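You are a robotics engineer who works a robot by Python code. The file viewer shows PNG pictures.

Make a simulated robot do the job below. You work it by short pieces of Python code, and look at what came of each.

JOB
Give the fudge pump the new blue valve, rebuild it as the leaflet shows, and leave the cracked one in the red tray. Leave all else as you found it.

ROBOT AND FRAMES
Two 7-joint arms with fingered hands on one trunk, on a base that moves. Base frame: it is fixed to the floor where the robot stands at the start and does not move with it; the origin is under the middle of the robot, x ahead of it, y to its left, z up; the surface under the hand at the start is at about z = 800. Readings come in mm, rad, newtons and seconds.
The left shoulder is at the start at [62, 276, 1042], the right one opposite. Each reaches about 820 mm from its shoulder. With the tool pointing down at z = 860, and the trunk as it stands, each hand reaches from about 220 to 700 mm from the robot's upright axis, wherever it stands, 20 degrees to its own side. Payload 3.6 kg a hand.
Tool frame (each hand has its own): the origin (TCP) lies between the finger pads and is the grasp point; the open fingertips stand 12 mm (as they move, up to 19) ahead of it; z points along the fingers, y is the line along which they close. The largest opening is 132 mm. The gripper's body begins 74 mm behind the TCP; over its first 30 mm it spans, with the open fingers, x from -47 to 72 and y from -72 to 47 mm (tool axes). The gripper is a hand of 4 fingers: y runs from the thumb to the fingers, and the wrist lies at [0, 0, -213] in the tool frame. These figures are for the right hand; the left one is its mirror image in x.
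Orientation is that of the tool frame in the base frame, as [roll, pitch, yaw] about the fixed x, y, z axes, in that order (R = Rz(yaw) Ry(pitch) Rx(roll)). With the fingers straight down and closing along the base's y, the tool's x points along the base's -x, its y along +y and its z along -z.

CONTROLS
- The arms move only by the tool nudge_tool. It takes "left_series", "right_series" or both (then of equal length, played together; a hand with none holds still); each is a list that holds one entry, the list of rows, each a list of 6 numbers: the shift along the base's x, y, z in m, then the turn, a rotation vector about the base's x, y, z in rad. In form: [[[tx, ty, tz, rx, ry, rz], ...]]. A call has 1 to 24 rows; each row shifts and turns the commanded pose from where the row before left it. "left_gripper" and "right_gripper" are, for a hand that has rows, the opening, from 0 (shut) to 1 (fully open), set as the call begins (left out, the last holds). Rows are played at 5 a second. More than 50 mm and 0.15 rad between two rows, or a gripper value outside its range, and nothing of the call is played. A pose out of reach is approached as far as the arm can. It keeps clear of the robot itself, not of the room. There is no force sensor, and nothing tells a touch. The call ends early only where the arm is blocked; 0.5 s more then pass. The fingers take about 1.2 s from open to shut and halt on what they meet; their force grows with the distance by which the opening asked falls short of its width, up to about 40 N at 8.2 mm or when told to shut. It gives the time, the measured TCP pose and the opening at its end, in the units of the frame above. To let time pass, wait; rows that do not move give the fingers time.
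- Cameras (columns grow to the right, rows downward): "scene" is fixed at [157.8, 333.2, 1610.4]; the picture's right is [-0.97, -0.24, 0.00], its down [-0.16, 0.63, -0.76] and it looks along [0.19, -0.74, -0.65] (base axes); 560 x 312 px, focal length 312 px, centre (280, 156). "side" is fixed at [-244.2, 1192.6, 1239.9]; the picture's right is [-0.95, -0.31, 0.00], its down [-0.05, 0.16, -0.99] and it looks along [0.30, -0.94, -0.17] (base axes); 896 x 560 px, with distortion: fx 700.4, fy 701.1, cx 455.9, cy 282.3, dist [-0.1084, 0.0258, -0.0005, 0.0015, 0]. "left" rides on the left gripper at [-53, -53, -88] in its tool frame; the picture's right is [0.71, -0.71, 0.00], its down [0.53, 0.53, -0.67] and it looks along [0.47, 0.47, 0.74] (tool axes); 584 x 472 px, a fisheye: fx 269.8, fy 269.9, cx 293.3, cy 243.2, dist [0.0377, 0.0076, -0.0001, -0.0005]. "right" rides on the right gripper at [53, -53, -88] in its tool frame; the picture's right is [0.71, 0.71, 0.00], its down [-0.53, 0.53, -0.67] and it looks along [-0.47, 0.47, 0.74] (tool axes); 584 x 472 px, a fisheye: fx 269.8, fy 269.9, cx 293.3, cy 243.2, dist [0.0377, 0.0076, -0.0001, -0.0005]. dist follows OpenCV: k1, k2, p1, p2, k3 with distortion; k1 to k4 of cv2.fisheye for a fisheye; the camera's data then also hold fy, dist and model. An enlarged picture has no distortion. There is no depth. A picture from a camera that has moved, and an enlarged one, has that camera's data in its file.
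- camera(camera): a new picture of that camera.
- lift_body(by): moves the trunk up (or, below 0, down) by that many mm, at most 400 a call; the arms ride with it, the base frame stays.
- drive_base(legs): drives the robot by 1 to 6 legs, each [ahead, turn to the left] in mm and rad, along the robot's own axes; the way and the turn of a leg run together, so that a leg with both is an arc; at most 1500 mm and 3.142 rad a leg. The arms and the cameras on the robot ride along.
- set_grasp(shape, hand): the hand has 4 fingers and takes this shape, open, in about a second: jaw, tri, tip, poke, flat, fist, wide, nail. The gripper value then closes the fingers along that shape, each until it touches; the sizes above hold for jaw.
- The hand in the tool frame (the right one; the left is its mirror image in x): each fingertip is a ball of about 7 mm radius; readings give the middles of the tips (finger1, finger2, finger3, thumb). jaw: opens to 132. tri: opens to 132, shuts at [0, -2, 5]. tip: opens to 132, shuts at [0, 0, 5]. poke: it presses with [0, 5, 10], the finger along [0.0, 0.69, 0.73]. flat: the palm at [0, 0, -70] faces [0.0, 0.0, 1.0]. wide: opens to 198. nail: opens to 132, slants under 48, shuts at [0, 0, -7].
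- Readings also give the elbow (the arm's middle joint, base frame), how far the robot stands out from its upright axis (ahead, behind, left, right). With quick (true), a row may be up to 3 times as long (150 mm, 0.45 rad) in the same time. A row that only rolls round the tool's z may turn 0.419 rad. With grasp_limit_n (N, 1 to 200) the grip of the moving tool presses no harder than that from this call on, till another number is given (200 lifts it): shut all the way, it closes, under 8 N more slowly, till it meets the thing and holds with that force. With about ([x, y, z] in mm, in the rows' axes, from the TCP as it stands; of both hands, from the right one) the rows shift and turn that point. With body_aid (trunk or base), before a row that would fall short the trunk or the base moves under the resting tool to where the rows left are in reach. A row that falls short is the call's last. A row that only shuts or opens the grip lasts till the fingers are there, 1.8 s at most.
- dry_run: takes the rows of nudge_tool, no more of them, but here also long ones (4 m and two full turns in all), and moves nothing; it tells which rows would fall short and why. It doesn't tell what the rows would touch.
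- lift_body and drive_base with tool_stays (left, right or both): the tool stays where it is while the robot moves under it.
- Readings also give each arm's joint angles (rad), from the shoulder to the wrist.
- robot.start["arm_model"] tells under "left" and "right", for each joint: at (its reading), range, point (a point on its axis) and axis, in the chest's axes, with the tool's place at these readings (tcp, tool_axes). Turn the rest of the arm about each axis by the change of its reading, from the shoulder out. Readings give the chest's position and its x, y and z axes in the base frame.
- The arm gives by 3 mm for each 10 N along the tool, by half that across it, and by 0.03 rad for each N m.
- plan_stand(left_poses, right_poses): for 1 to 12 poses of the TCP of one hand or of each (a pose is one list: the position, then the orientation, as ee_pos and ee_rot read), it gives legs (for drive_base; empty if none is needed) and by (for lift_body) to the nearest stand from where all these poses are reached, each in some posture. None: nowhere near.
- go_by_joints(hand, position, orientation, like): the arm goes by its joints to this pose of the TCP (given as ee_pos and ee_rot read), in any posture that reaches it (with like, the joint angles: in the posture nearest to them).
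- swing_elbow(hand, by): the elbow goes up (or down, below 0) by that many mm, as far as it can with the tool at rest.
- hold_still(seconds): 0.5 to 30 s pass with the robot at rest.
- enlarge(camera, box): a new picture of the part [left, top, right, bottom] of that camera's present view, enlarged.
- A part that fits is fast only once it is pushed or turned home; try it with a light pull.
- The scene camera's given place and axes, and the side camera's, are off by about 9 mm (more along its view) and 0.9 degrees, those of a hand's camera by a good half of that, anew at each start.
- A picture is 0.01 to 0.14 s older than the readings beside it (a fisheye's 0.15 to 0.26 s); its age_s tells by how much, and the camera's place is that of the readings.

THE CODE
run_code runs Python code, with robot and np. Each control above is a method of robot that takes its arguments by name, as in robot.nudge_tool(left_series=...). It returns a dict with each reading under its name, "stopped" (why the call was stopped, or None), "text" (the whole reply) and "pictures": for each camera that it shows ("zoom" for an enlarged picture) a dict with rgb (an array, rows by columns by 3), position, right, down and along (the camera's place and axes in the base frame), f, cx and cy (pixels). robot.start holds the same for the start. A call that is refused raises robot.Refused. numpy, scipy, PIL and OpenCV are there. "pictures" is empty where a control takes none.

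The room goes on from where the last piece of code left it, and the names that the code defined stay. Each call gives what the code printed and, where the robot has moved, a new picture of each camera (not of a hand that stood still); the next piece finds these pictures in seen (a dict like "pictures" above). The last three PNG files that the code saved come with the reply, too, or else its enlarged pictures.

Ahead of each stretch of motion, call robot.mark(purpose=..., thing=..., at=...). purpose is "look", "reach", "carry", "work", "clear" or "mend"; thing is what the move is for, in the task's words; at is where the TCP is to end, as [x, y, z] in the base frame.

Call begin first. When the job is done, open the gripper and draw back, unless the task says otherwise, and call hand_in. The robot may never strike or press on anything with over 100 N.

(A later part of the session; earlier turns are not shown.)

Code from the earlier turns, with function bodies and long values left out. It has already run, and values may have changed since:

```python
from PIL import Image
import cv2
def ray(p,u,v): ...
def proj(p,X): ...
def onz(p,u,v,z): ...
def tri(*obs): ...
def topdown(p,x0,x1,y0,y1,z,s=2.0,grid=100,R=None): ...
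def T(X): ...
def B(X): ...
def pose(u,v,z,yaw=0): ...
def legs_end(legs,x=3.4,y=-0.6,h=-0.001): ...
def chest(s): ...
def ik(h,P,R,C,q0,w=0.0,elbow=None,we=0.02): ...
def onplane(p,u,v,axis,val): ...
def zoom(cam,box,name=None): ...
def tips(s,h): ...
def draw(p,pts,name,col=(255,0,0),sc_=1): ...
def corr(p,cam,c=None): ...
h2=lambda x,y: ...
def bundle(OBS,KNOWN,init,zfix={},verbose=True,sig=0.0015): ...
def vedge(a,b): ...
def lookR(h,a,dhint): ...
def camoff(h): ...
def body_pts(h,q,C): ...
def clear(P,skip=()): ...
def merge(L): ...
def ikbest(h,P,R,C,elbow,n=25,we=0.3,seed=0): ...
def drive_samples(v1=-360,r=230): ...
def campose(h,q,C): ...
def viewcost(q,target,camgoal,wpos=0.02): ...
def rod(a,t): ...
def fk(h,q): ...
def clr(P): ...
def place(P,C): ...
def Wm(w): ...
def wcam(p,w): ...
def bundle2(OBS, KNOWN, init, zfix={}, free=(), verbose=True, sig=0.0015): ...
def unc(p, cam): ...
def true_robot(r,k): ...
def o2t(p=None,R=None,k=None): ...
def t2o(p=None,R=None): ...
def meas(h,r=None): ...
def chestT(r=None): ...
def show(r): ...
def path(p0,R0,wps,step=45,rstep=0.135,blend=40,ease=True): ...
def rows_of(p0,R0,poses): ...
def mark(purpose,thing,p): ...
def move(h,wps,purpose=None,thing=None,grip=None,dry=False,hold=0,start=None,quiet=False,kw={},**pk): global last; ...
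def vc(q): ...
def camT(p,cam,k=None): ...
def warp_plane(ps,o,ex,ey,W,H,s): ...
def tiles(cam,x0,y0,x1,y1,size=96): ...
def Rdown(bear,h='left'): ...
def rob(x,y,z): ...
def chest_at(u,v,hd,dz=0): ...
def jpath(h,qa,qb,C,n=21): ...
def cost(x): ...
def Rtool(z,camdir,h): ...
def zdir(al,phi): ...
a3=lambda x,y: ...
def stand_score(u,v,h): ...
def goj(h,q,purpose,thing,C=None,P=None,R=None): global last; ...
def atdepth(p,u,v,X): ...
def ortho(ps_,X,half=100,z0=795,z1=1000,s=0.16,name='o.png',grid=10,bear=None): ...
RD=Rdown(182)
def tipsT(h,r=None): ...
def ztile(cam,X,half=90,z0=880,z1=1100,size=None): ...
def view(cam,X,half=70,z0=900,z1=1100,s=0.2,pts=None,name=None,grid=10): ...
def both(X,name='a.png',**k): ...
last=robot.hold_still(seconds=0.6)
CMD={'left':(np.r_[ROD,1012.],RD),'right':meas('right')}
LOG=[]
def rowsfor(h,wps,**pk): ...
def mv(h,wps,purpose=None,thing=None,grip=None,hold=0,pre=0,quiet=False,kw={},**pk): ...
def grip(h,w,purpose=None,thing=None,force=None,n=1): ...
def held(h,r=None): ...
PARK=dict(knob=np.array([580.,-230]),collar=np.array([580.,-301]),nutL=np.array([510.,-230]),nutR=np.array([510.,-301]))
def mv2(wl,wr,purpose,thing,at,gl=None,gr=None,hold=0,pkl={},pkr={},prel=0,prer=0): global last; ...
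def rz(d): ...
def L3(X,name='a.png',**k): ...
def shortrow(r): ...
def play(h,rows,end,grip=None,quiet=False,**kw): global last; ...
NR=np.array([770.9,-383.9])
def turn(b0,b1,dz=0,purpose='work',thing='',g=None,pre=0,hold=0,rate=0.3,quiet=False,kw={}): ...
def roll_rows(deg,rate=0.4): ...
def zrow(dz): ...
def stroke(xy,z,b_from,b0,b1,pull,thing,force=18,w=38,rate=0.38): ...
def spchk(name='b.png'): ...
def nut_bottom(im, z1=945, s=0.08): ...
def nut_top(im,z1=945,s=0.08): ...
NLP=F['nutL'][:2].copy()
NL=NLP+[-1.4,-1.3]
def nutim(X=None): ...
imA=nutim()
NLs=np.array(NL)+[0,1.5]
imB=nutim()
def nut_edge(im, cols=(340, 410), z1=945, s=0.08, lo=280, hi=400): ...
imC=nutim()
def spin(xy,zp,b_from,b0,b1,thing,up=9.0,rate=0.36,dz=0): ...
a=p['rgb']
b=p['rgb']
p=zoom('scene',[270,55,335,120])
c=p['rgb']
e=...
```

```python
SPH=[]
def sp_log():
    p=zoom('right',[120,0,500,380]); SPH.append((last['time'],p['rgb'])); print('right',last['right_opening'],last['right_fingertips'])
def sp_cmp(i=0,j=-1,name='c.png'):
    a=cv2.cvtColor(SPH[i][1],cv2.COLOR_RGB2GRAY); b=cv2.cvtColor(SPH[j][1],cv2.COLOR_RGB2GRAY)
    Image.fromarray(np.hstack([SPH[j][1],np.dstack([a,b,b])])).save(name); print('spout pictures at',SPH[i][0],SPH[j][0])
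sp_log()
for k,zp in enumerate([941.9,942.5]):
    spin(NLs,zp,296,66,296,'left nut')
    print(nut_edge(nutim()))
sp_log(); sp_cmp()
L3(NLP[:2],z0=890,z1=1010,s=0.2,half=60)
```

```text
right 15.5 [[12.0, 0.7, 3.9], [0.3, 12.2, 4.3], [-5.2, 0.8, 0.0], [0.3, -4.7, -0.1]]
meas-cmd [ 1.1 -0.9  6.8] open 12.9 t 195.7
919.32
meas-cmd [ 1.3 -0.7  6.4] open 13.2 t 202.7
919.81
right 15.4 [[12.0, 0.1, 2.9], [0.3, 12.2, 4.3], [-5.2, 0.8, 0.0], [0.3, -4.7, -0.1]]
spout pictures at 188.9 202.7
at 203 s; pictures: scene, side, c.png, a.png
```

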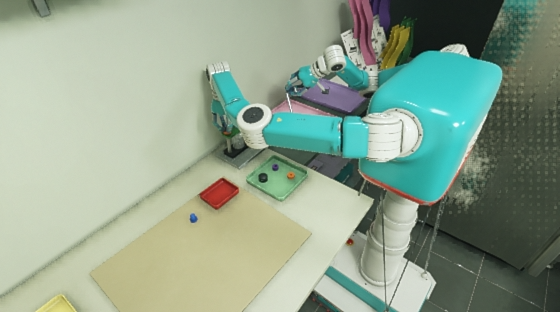

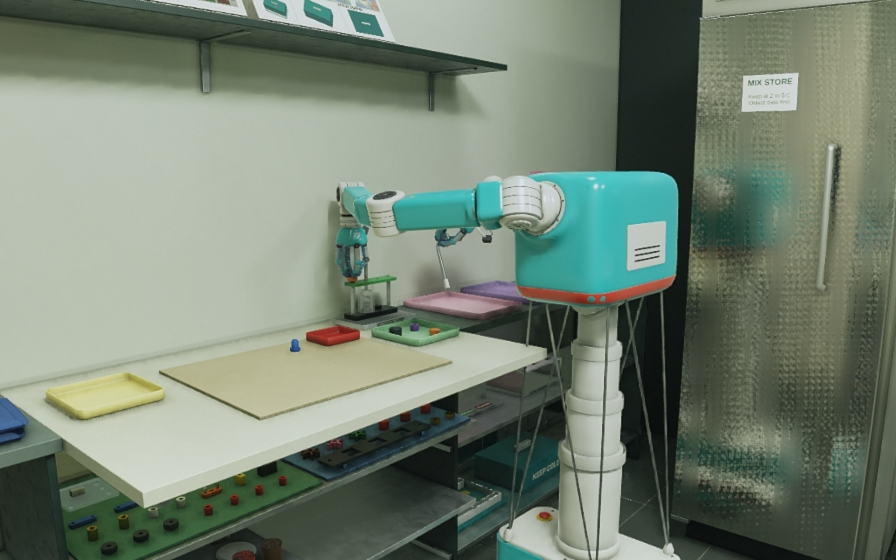

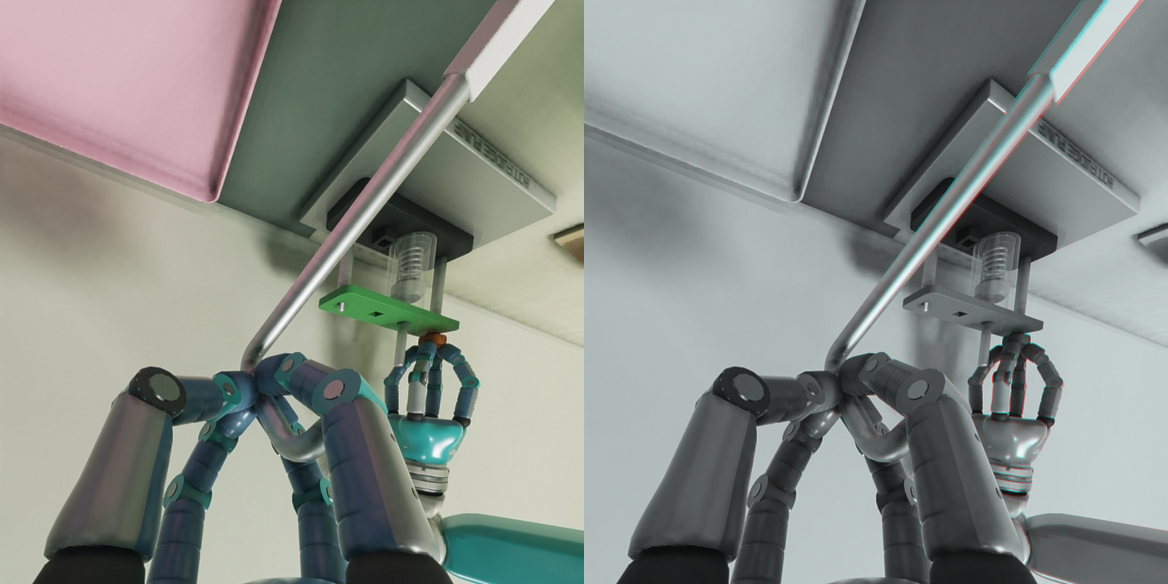

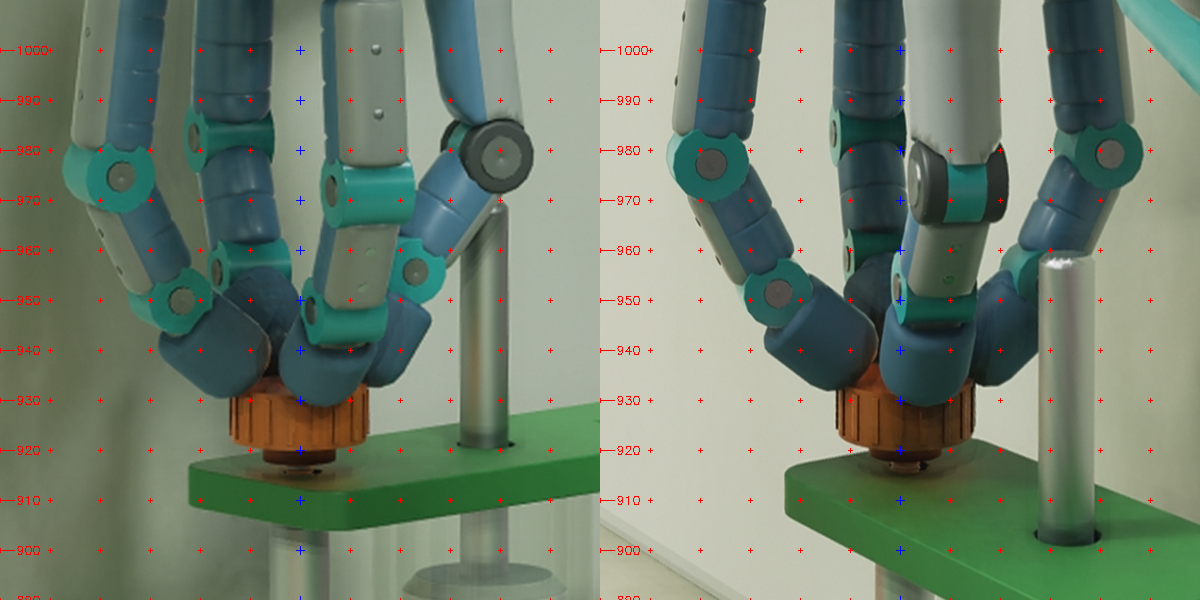

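```python
for k,zp in enumerate([943.8,944.6]):
    spin(NLs,zp,296,66,296,'left nut',up=8.5)
    print(nut_edge(nutim(),lo=260))
sp_log(); sp_cmp()
L3(NLP[:2],z0=890,z1=1010,s=0.2,half=60)
```

```text
meas-cmd [ 0.7 -3.   4.5] open 12.9 t 209.5
920.53
meas-cmd [ 0.6 -1.8  5. ] open 13.1 t 216.3
921.08
right 15.4 [[11.8, -0.9, 4.4], [0.3, 12.2, 4.3], [-5.2, 0.8, 0.0], [0.3, -4.7, -0.1]]
spout pictures at 188.9 216.3
at 216 s; pictures: scene, side, c.png, a.png
```

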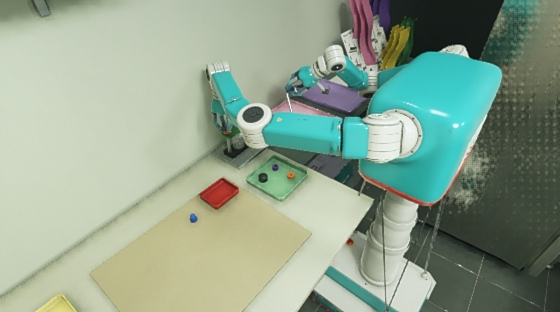

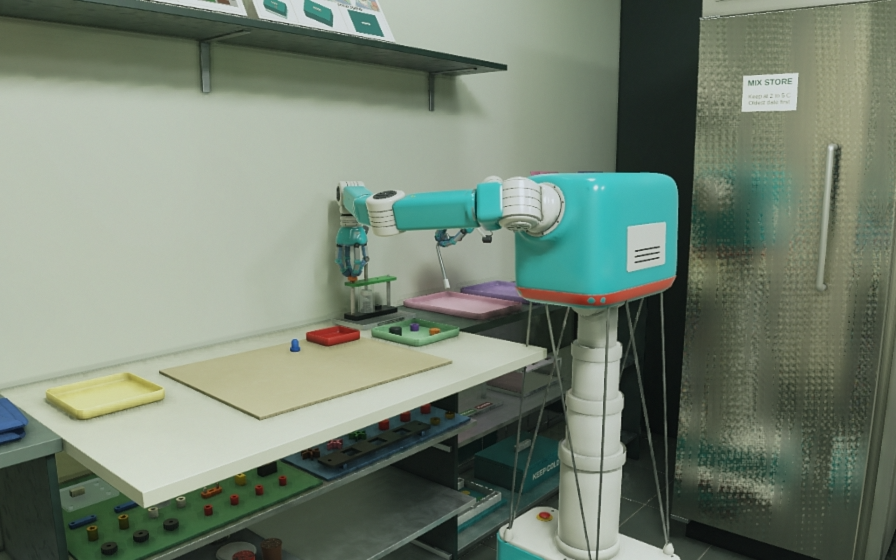

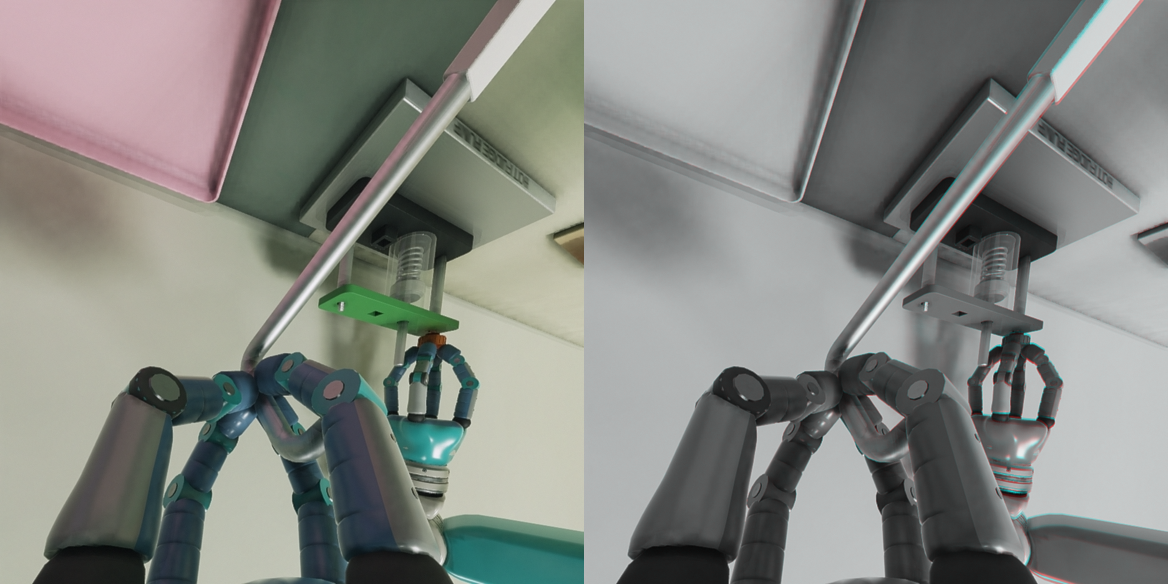

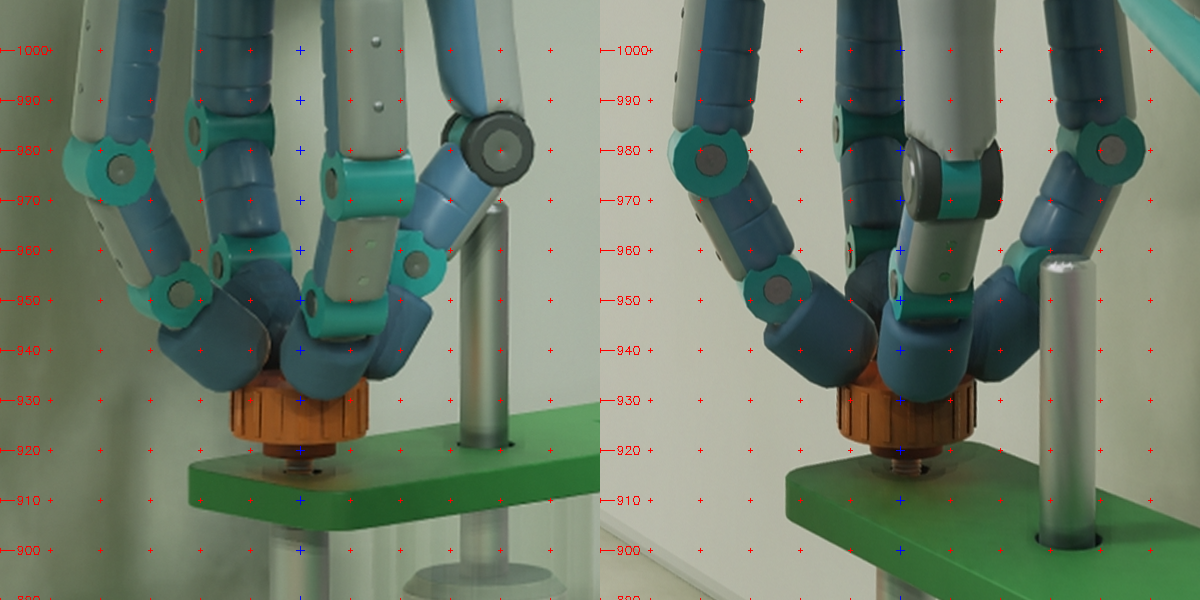

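```python
NLg=np.array(NL)+[0.3,0.3]
mark('reach','left nut',np.r_[NLg,939.5])
play('left',zrow(6),(np.r_[NLs,950.6],Rdown(296)),quiet=True)
mv('left',[(np.r_[NLg,950.6],Rdown(272)),(np.r_[NLg,939.5],Rdown(250))],grip=36,hold=1)
grip('left',0,'reach','left nut',force=18,n=1)
mark('work','left nut',np.r_[NLg,943])
play('left',zrow(3.5)+roll_rows(45,0.25)+[[0.]*6],(np.r_[NLg,943],Rdown(295)))
im=nutim(); print(nut_edge(im,lo=220),nut_bottom(im))
L3(NLP[:2],z0=890,z1=1010,s=0.2,half=60)
```

```text
left cmd [ 765.9 -245.   939.5] meas-cmd [-0.9 -0.6 -1.5] rot [0.001 0.003 0.003] open 35.4 tips [[-24.3, 0.4, 5.3], [0.3, 24.0, 5.3], [23.7, -0.1, 5.5], [0.0, -24.6, 4.4]] q [ 1.32  0.72 -0.95  0.99  1.34 -1.69  0.93] t 219.1
left cmd [ 765.9 -245.   939.5] meas-cmd [ 0.6 -1.3 -0.9] rot [0.001 0.003 0.005] open 20.8 tips [[-16.3, 0.3, 4.9], [-0.6, 15.7, 4.5], [15.4, 0.3, 4.7], [-0.2, -17.1, 3.8]] q [ 1.32  0.72 -0.95  0.99  1.34 -1.69  0.93] t 220.6
left cmd [ 765.9 -245.   943. ] meas-cmd [ 0.3 -0.6 -4.5] rot [-0.002  0.005  0.006] open 21.2 tips [[-16.3, 0.3, 4.9], [-0.6, 15.7, 4.5], [15.4, 0.3, 4.7], [-0.2, -16.1, 5.1]] q [ 1.3   0.7  -0.91  0.98  1.3  -1.71  1.7 ] t 222.5
917.72 919.0
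at 222 s; pictures: scene, left, side, a.png
```

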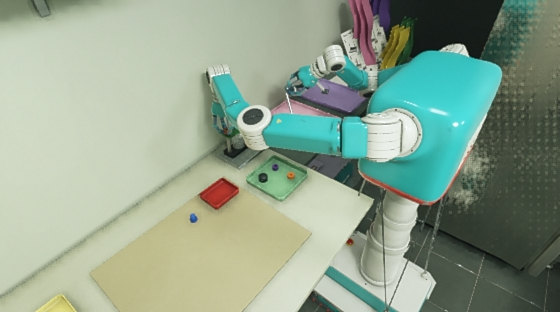

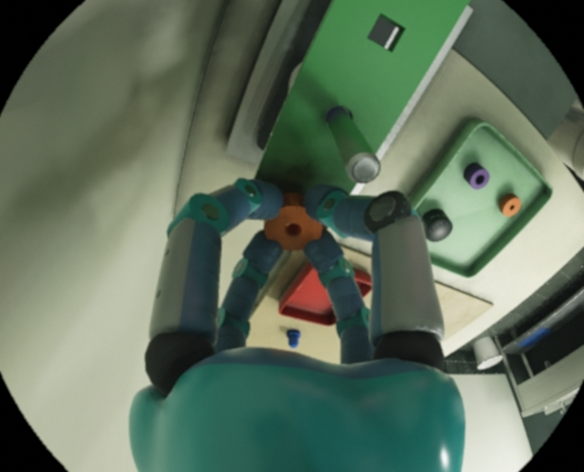

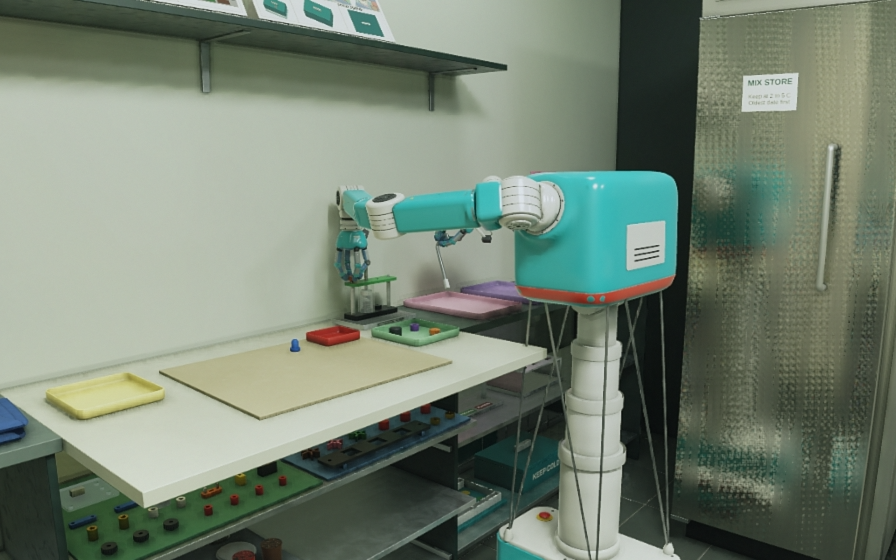

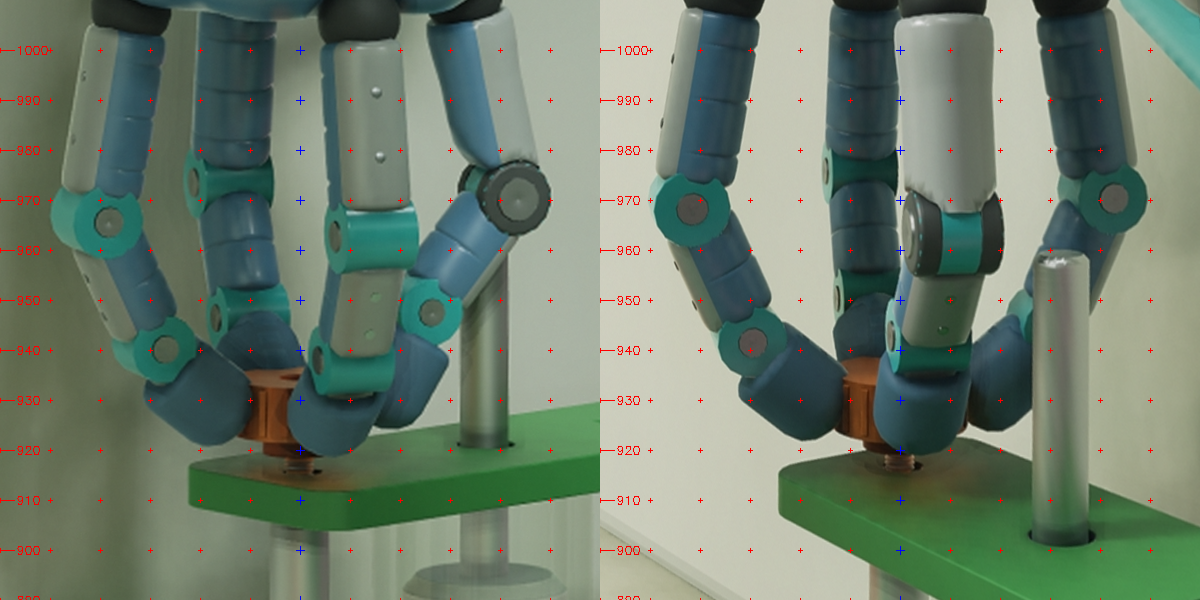

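```python
for k in range(3):
    stroke(NLg,939.5,295,250,296,3.5,'left nut',force=18,w=35,rate=0.28) if k==0 else stroke(NLg,939.5,296,250,296,3.5,'left nut',force=18,w=35,rate=0.28)
    im=nutim(); nb=nut_bottom(im); print('bottom',nb)
    if nb is None or nb>920.3 or (meas('left')[0]-CMD['left'][0])[2]>-2.8: break
L3(NLP[:2],z0=890,z1=1010,s=0.2,half=60)
```

```text
open 35.0 shut 21.1 21.9 meas-cmd [-0.2 -0.5 -0.5] held [-0.7  0.8  4.4] t 225.3 226.8
bottom 923.48
at 227 s; pictures: scene, left, side, a.png
```

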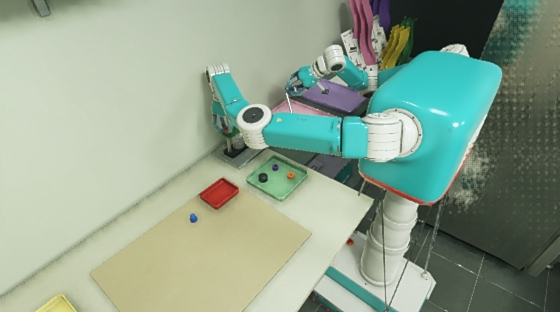

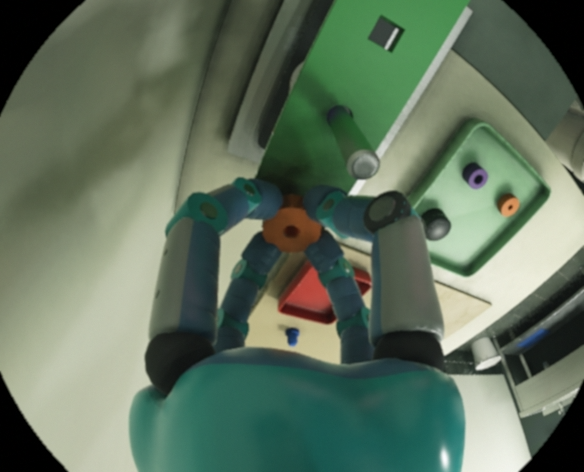

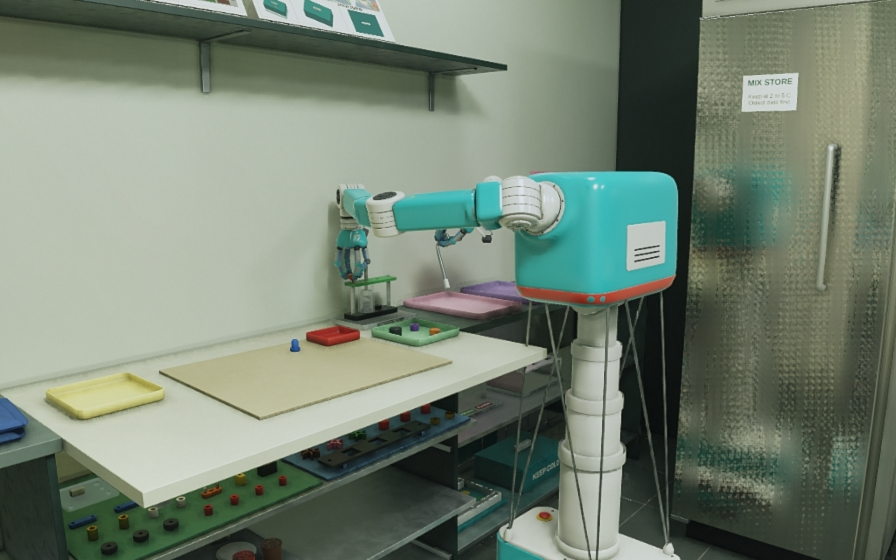

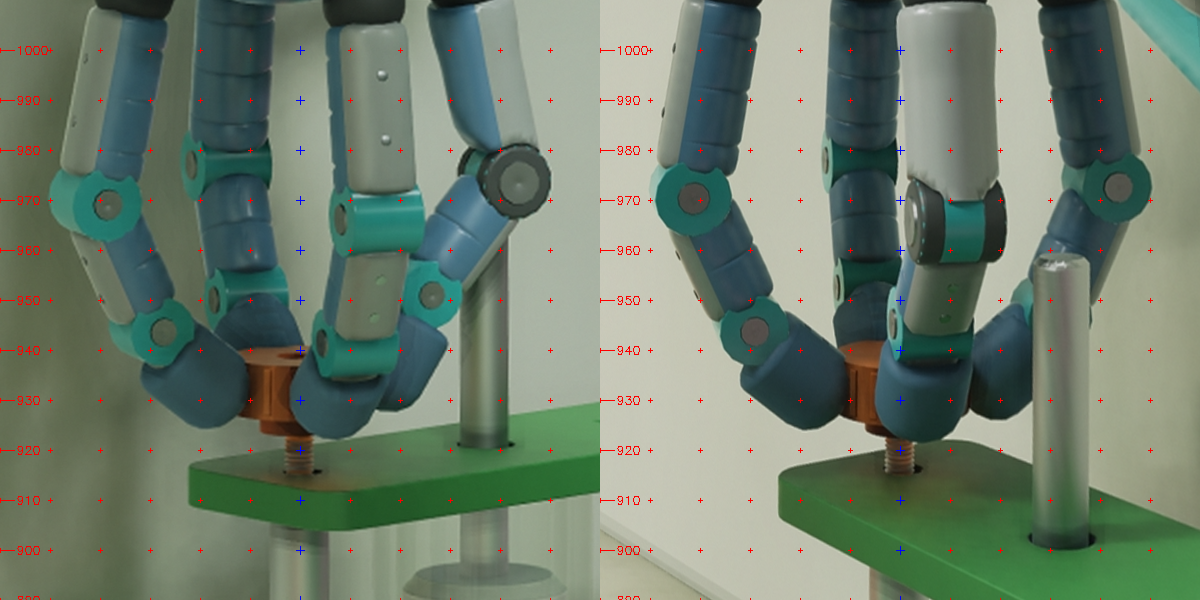

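```python
print(PARK)
P=np.array([510.,-230.])
mv('left',[(np.r_[NLg,962],Rdown(296)),(np.r_[735,-240,975],Rdown(285)),(np.r_[560,-230,905],Rdown(200)),(np.r_[P,860],RD),(np.r_[P,826],RD)],'carry','left nut',hold=1)
view('side',P,z0=790,z1=860,s=0.12,half=50,name='a.png')
p=zoom('left',[190,110,400,320]); Image.fromarray(p['rgb']).save('c.png')
```

```text
{'knob': array([ 580., -230.]), 'collar': array([ 580., -301.]), 'nutL': array([ 510., -230.]), 'nutR': array([ 510., -301.])}
left cmd [ 510. -230.  826.] meas-cmd [-0.8  0.1 -2.4] rot [0.003 0.002 0.004] open 21.9 tips [[-17.3, 0.3, 4.8], [0.2, 16.9, 4.1], [15.9, 0.3, 5.5], [0.0, -15.2, 3.4]] q [ 0.75  1.21 -0.99  2.19  1.23 -1.47  0.37] t 230.9
at 231 s; pictures: scene, left, side, a.png, c.png
```

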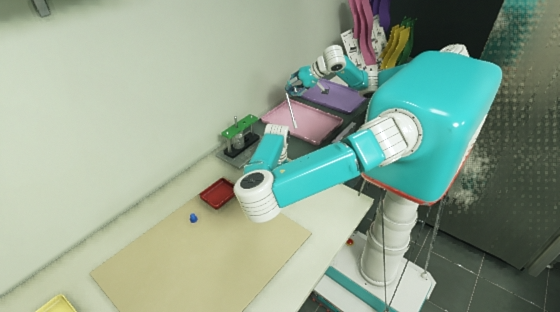

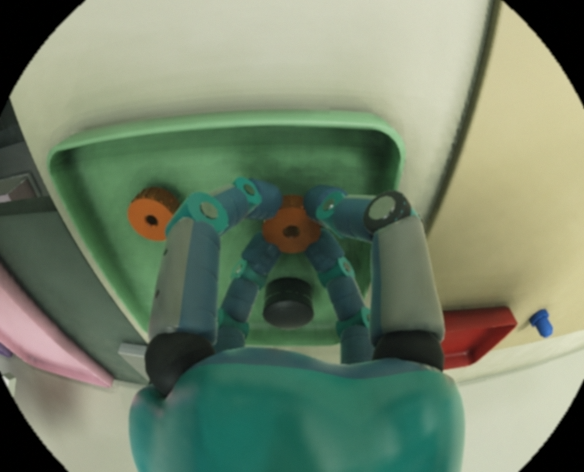

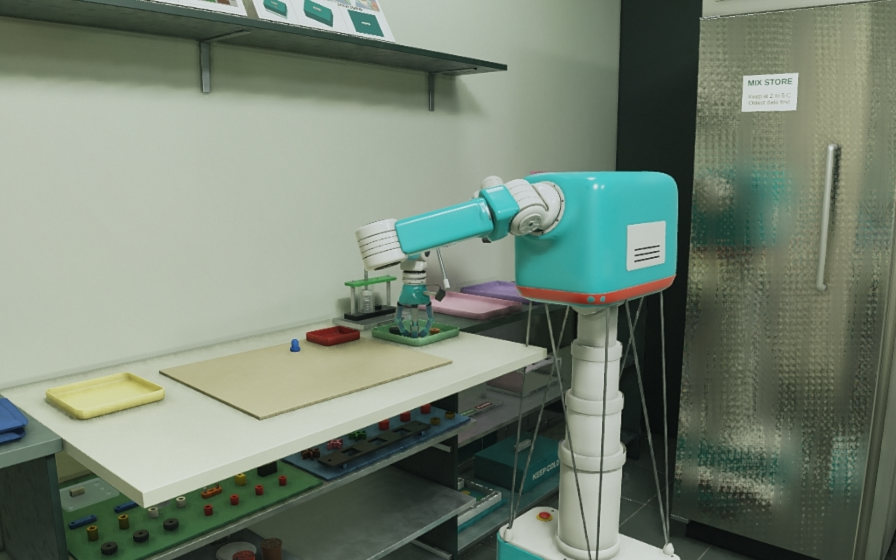

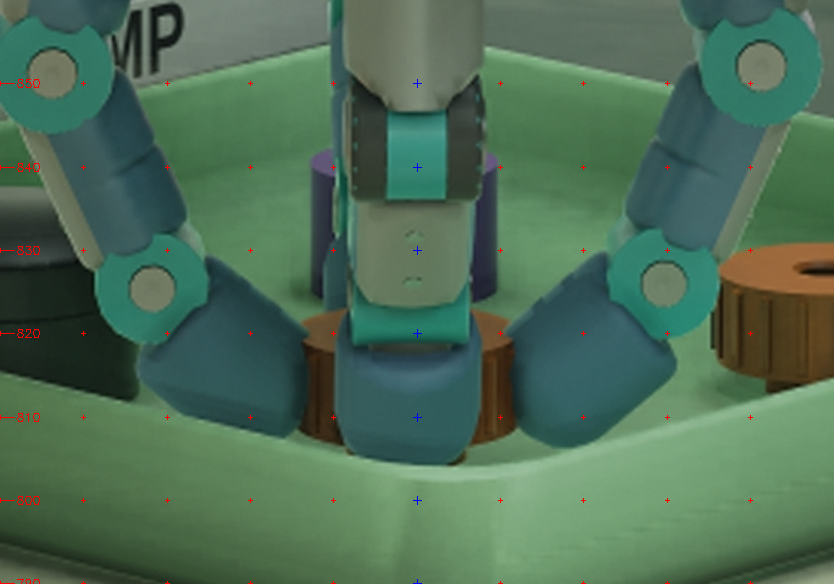

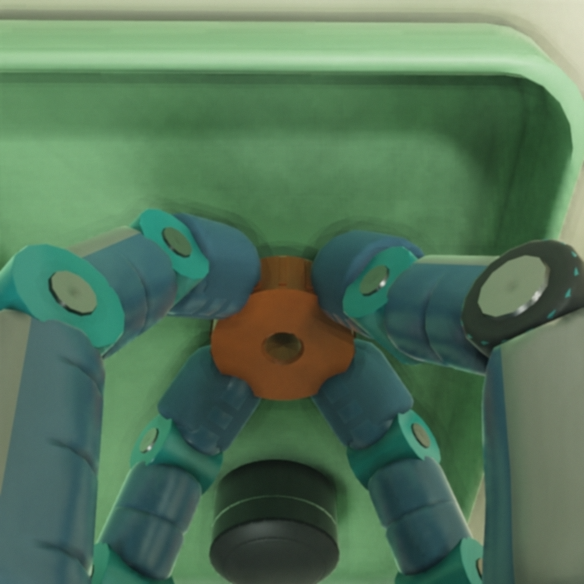

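```python
mv('left',[(np.r_[P,822.5],RD)],'carry','left nut',quiet=True)
grip('left',36,'clear','left nut',n=1)
PC=(np.array(NL)+np.array(NR))/2; print(PC)
mv('left',[(np.r_[P,850],RD)],'clear','left nut',quiet=True)
mv('left',[(np.r_[520,-235,890],RD),(np.r_[690,-300,1000],RD),(np.r_[PC,1000],RD),(np.r_[PC,950],RD)],'reach','green plate',grip=86,hold=1)
L3(PC+[1.2,1.3],z0=870,z1=1010,s=0.28,half=100)
p=zoom('left',[140,60,450,370]); Image.fromarray(p['rgb']).save('c.png')
```

```text
left cmd [ 510.  -230.   822.5] meas-cmd [-0.9 -0.2 -0.3] rot [0.003 0.002 0.005] open 35.5 tips [[-23.7, 0.3, 4.6], [0.6, 24.2, 6.2], [24.0, 0.4, 4.8], [-0.1, -24.0, 4.3]] q [ 0.75  1.21 -0.99  2.19  1.23 -1.47  0.37] t 233.1
[ 768.261 -314.609]
left cmd [ 768.3 -314.6  950. ] meas-cmd [ 1.7 -1.8 -0.7] rot [ 0.    -0.001  0.004] open 85.7 tips [[-48.7, 0.2, 6.5], [0.0, 48.9, 5.7], [49.3, -0.2, 4.4], [-0.3, -49.2, 4.5]] q [ 1.4   0.58 -1.    0.92  1.35 -1.69 -0.16] t 236.5
at 236 s; pictures: scene, left, side, a.png, c.png
```

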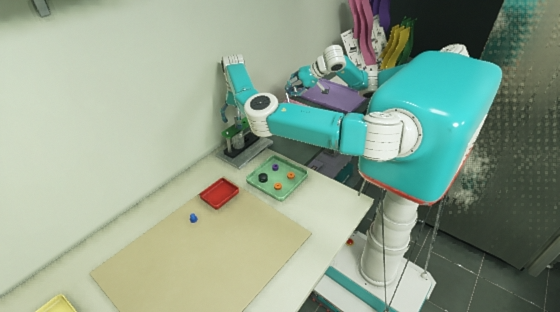

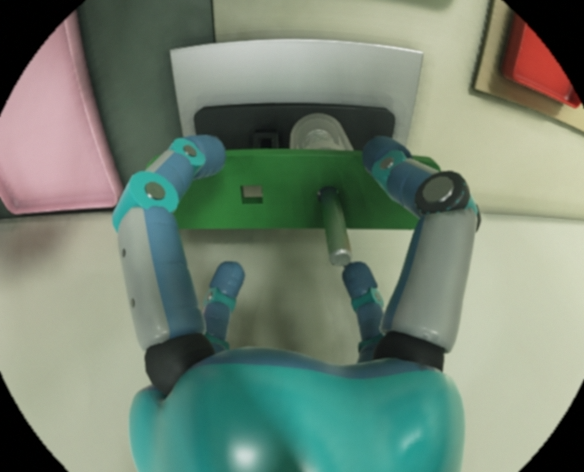

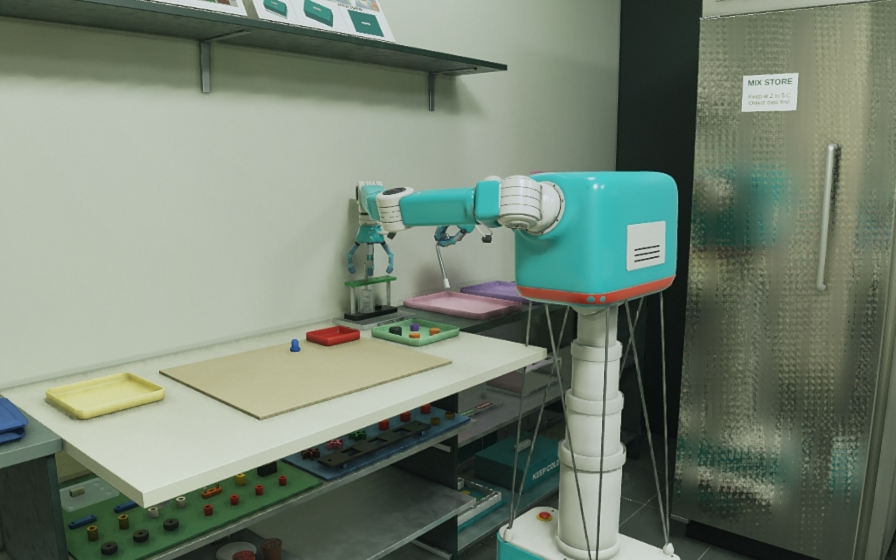

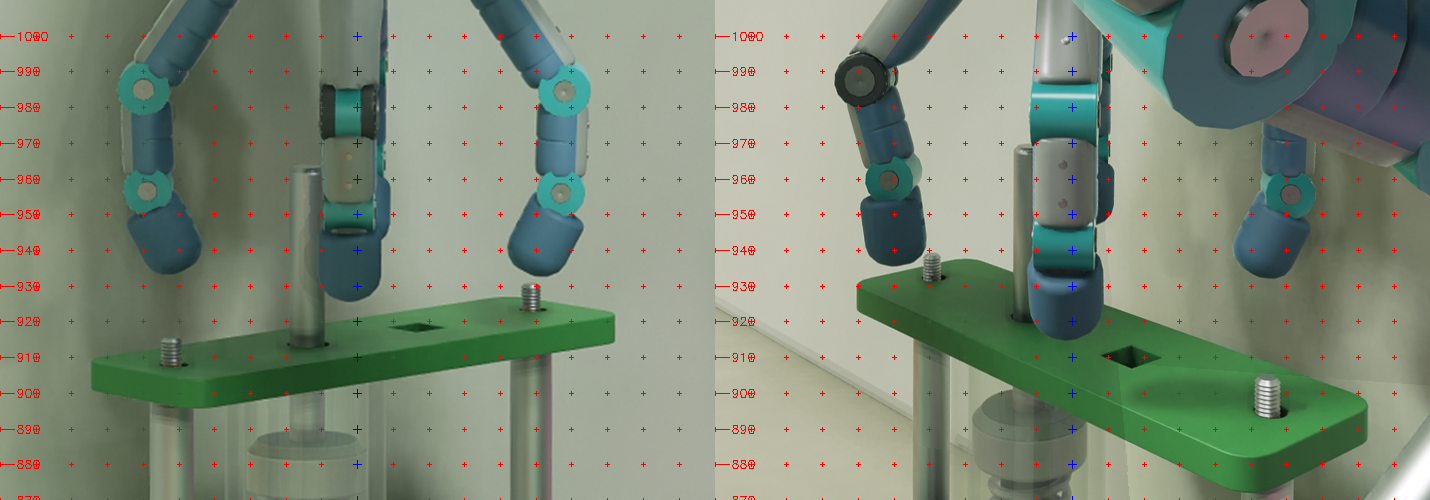

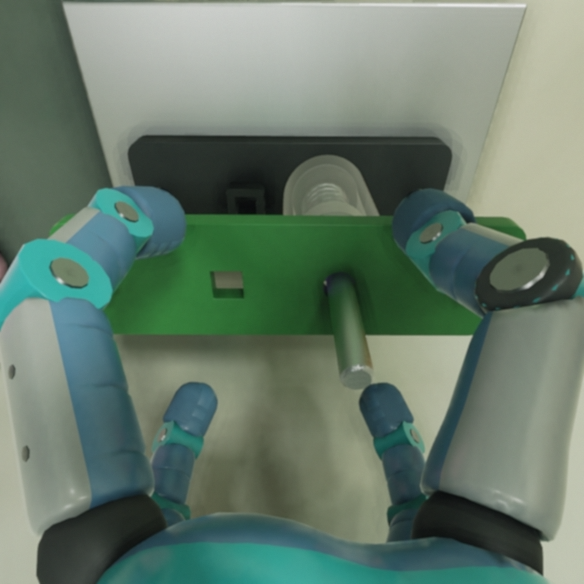

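```python
q=camT(p,'left')
for n,(a,b) in dict(front1=(200,214.5),front2=(390,215),back1=(130,334),back2=(470,334),sq=(227.5,284),rod=(340,285)).items():
    print(n,np.round(onz(q,a,b,915.5+3.0),1),np.round(onz(q,a,b,915.5),1))
print(meas('left')[0], tipsT('left'))
```

```text
front1 [ 738.6 -344.2  918.5] [ 739.9 -344.8  915.5]
front2 [ 736.7 -283.   918.5] [ 737.8 -282.1  915.5]
back1 [ 789.1 -378.3  918.5] [ 791.6 -379.8  915.5]
back2 [ 784.4 -239.9  918.5] [ 786.7 -238.   915.5]
sq [ 764.2 -337.1  918.5] [ 766.1 -337.6  915.5]
rod [ 763.2 -295.8  918.5] [ 765.  -295.3  915.5]
[ 769.973 -316.427  949.3  ] [[ 737.056 -352.309  942.751]
 [ 805.875 -349.632  943.629]
 [ 803.311 -280.101  944.949]
 [ 733.659 -283.234  944.771]]
at 236 s; pictures: none, as the robot has not moved
```

```python
mv('left',[(np.r_[PC,920],RD)],'reach','green plate',hold=1)
L3(PC+[1.2,1.3],z0=870,z1=1010,s=0.28,half=100,name='b.png')
grip('left',0,'reach','green plate',force=12,n=1)
L3(PC+[1.2,1.3],z0=870,z1=1010,s=0.28,half=100)
p=zoom('left',[140,60,450,370]); Image.fromarray(p['rgb']).save('c.png')
```

```text
left cmd [ 768.3 -314.6  920. ] meas-cmd [ 1.1 -1.6 -1.5] rot [ 0.    -0.001  0.004] open 85.7 tips [[-48.7, 0.2, 6.5], [0.0, 48.9, 5.7], [49.3, -0.2, 4.4], [-0.3, -49.2, 4.5]] q [ 1.38  0.58 -1.05  0.93  1.37 -1.62 -0.16] t 237.4
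left cmd [ 768.3 -314.6  920. ] meas-cmd [ 2.7 -1.  -2.5] rot [-0.001  0.     0.004] open 66.6 tips [[-40.2, -0.1, 5.0], [-0.4, 40.1, 5.3], [39.9, -0.4, 5.2], [0.5, -39.3, 5.9]] q [ 1.38  0.58 -1.05  0.92  1.37 -1.62 -0.16] t 238.7
at 239 s; pictures: scene, left, side, b.png, a.png, c.png
```

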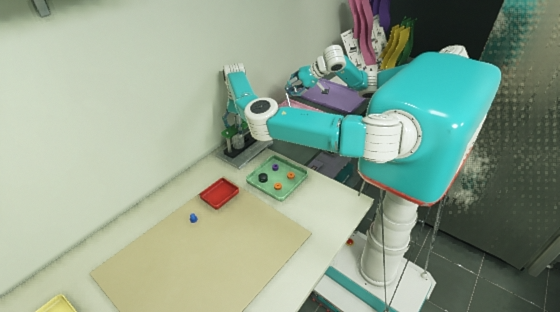

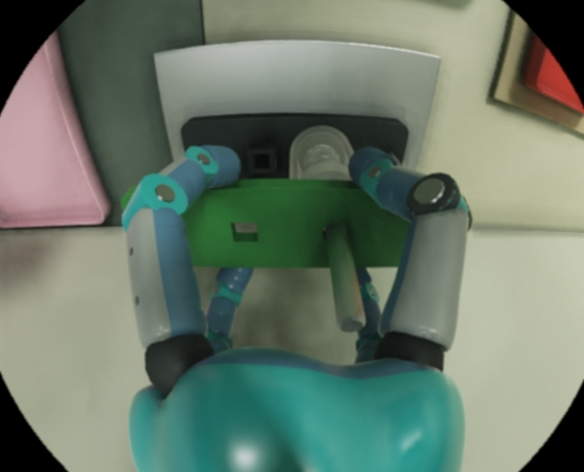

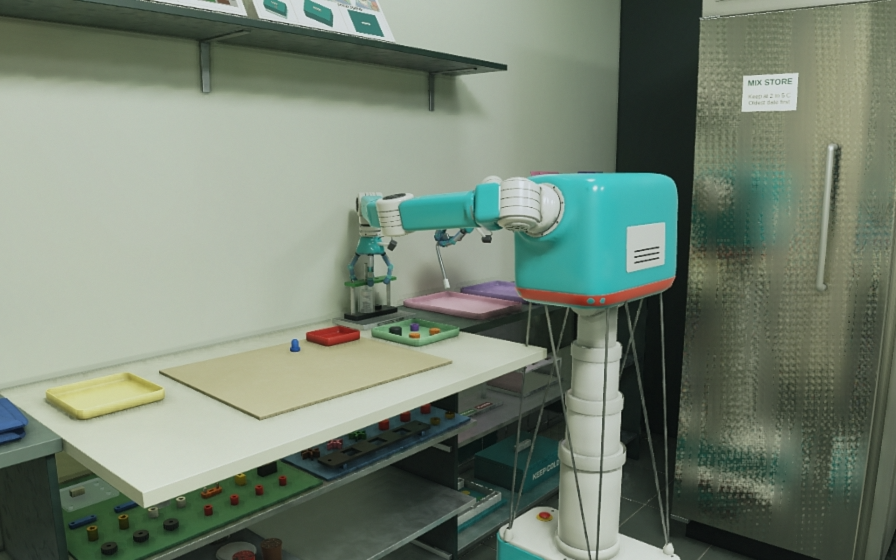

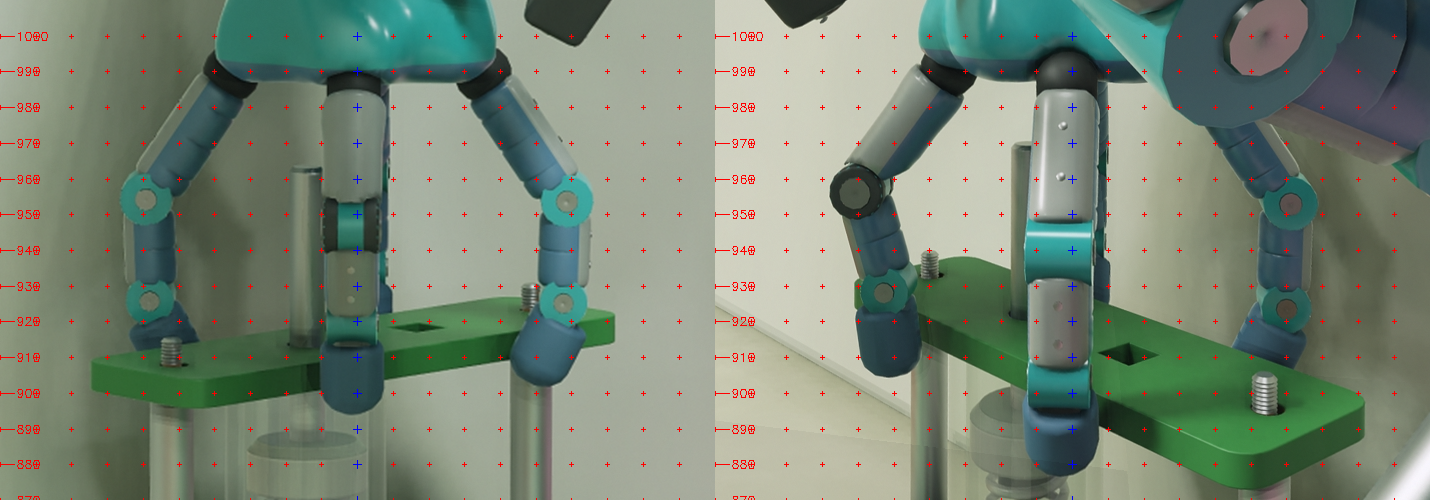

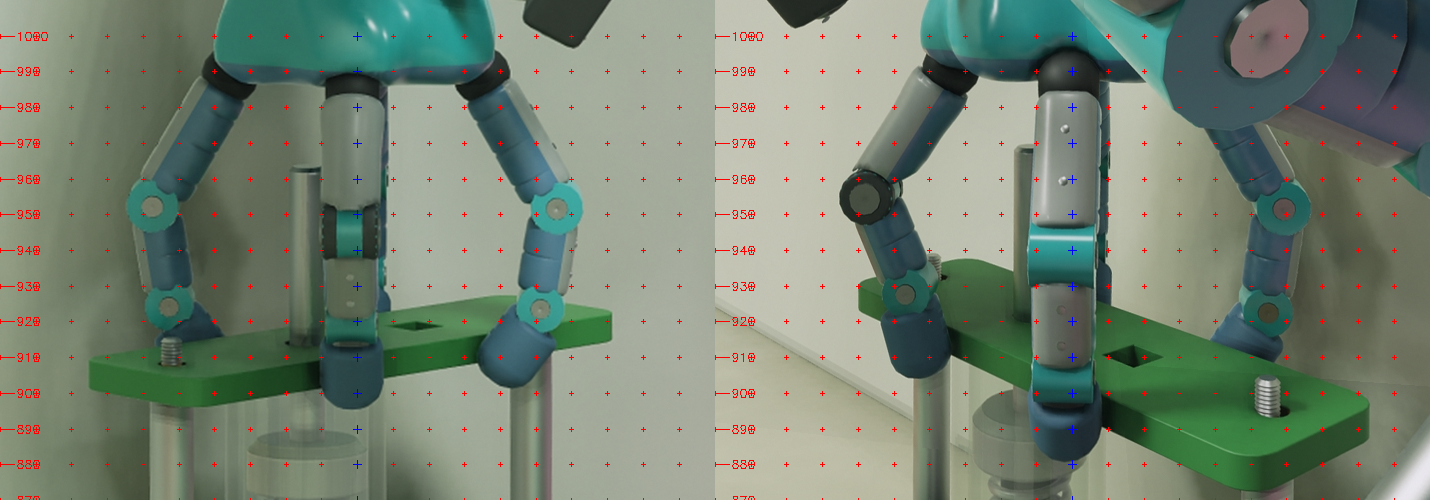

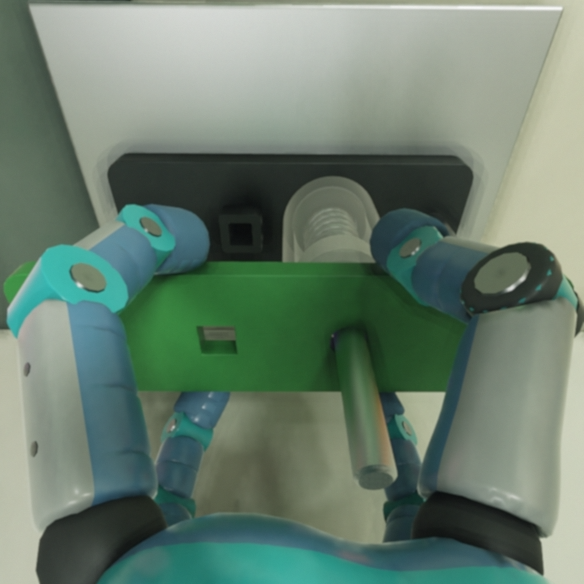

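```python
mv('left',[(np.r_[PC+[-0.5,0],945],RD)],'carry','green plate',hold=1,step=8)
L3(PC+[1.2,1.3],z0=860,z1=1000,s=0.28,half=100)
p=zoom('left',[140,60,450,370]); Image.fromarray(p['rgb']).save('c.png')
```

```text
left cmd [ 767.8 -314.6  945. ] meas-cmd [-0.5  0.7 -1.8] rot [-0.001  0.     0.006] open 65.8 tips [[-38.7, -0.1, 4.8], [-0.4, 40.1, 5.3], [39.9, -0.4, 5.2], [0.1, -38.9, 5.3]] q [ 1.4   0.61 -1.03  0.95  1.38 -1.67 -0.15] t 240.4
at 240 s; pictures: scene, left, side, a.png, c.png
```

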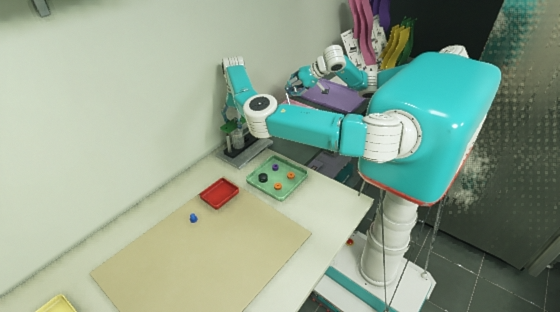

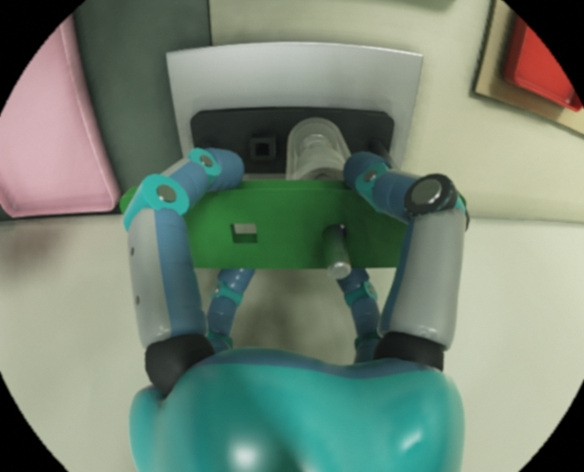

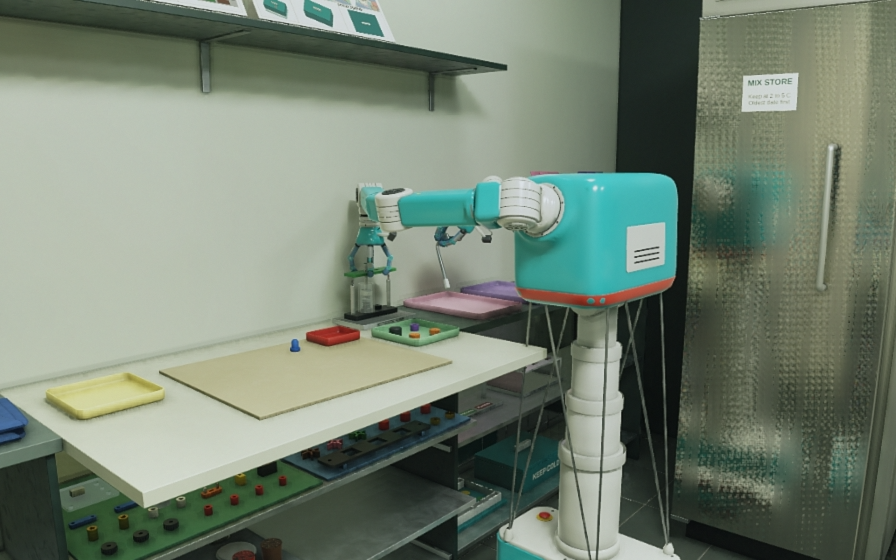

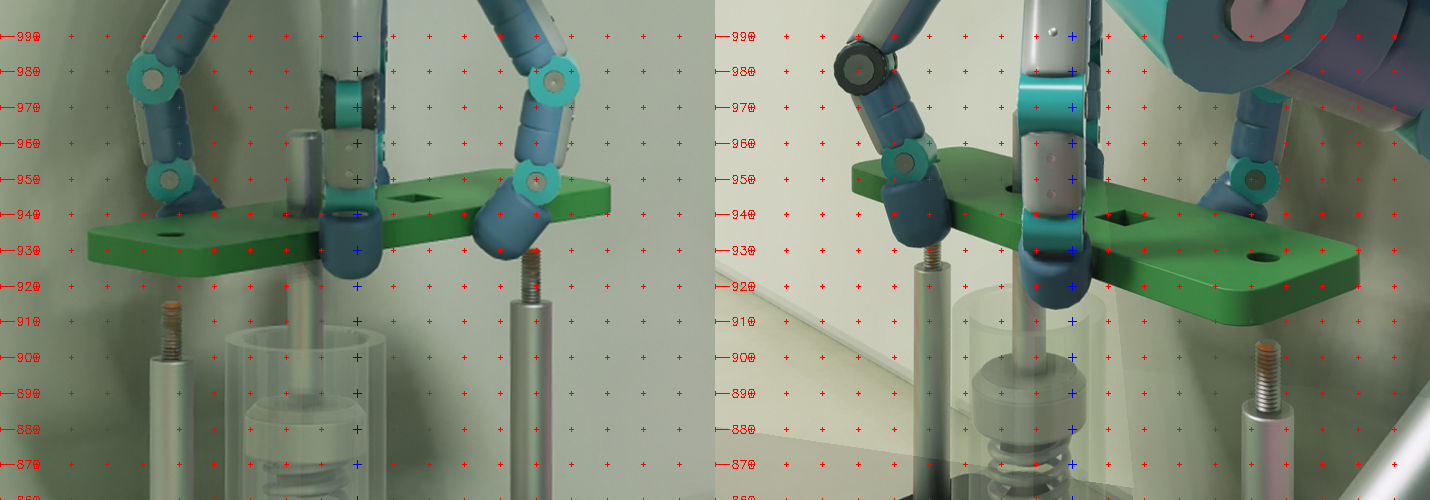

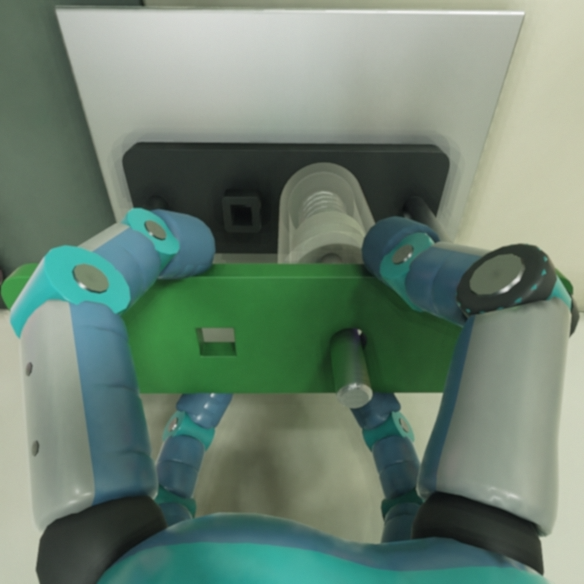

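```python
PARK['plate']=np.array([385.,-20.]); P=PARK['plate']
wps=[(np.r_[PC+[0.3,-0.5],995],RD),(np.r_[700,-262,1000],RD),(np.r_[P+[40,-30],900],RD),(np.r_[P,860],RD),(np.r_[P,827],RD)]
_=move('left',wps,dry=True,start=CMD['left'],step=45)
```

```text
15 rows
every row is in reach
left fingertips at the last pose, as now bent (base frame): [[307.0, -185.0, 820.0], [358.0, -206.0, 820.0], [379.0, -154.0, 820.0], [327.0, -133.0, 820.0]]
at 240 s; pictures: scene, side
```

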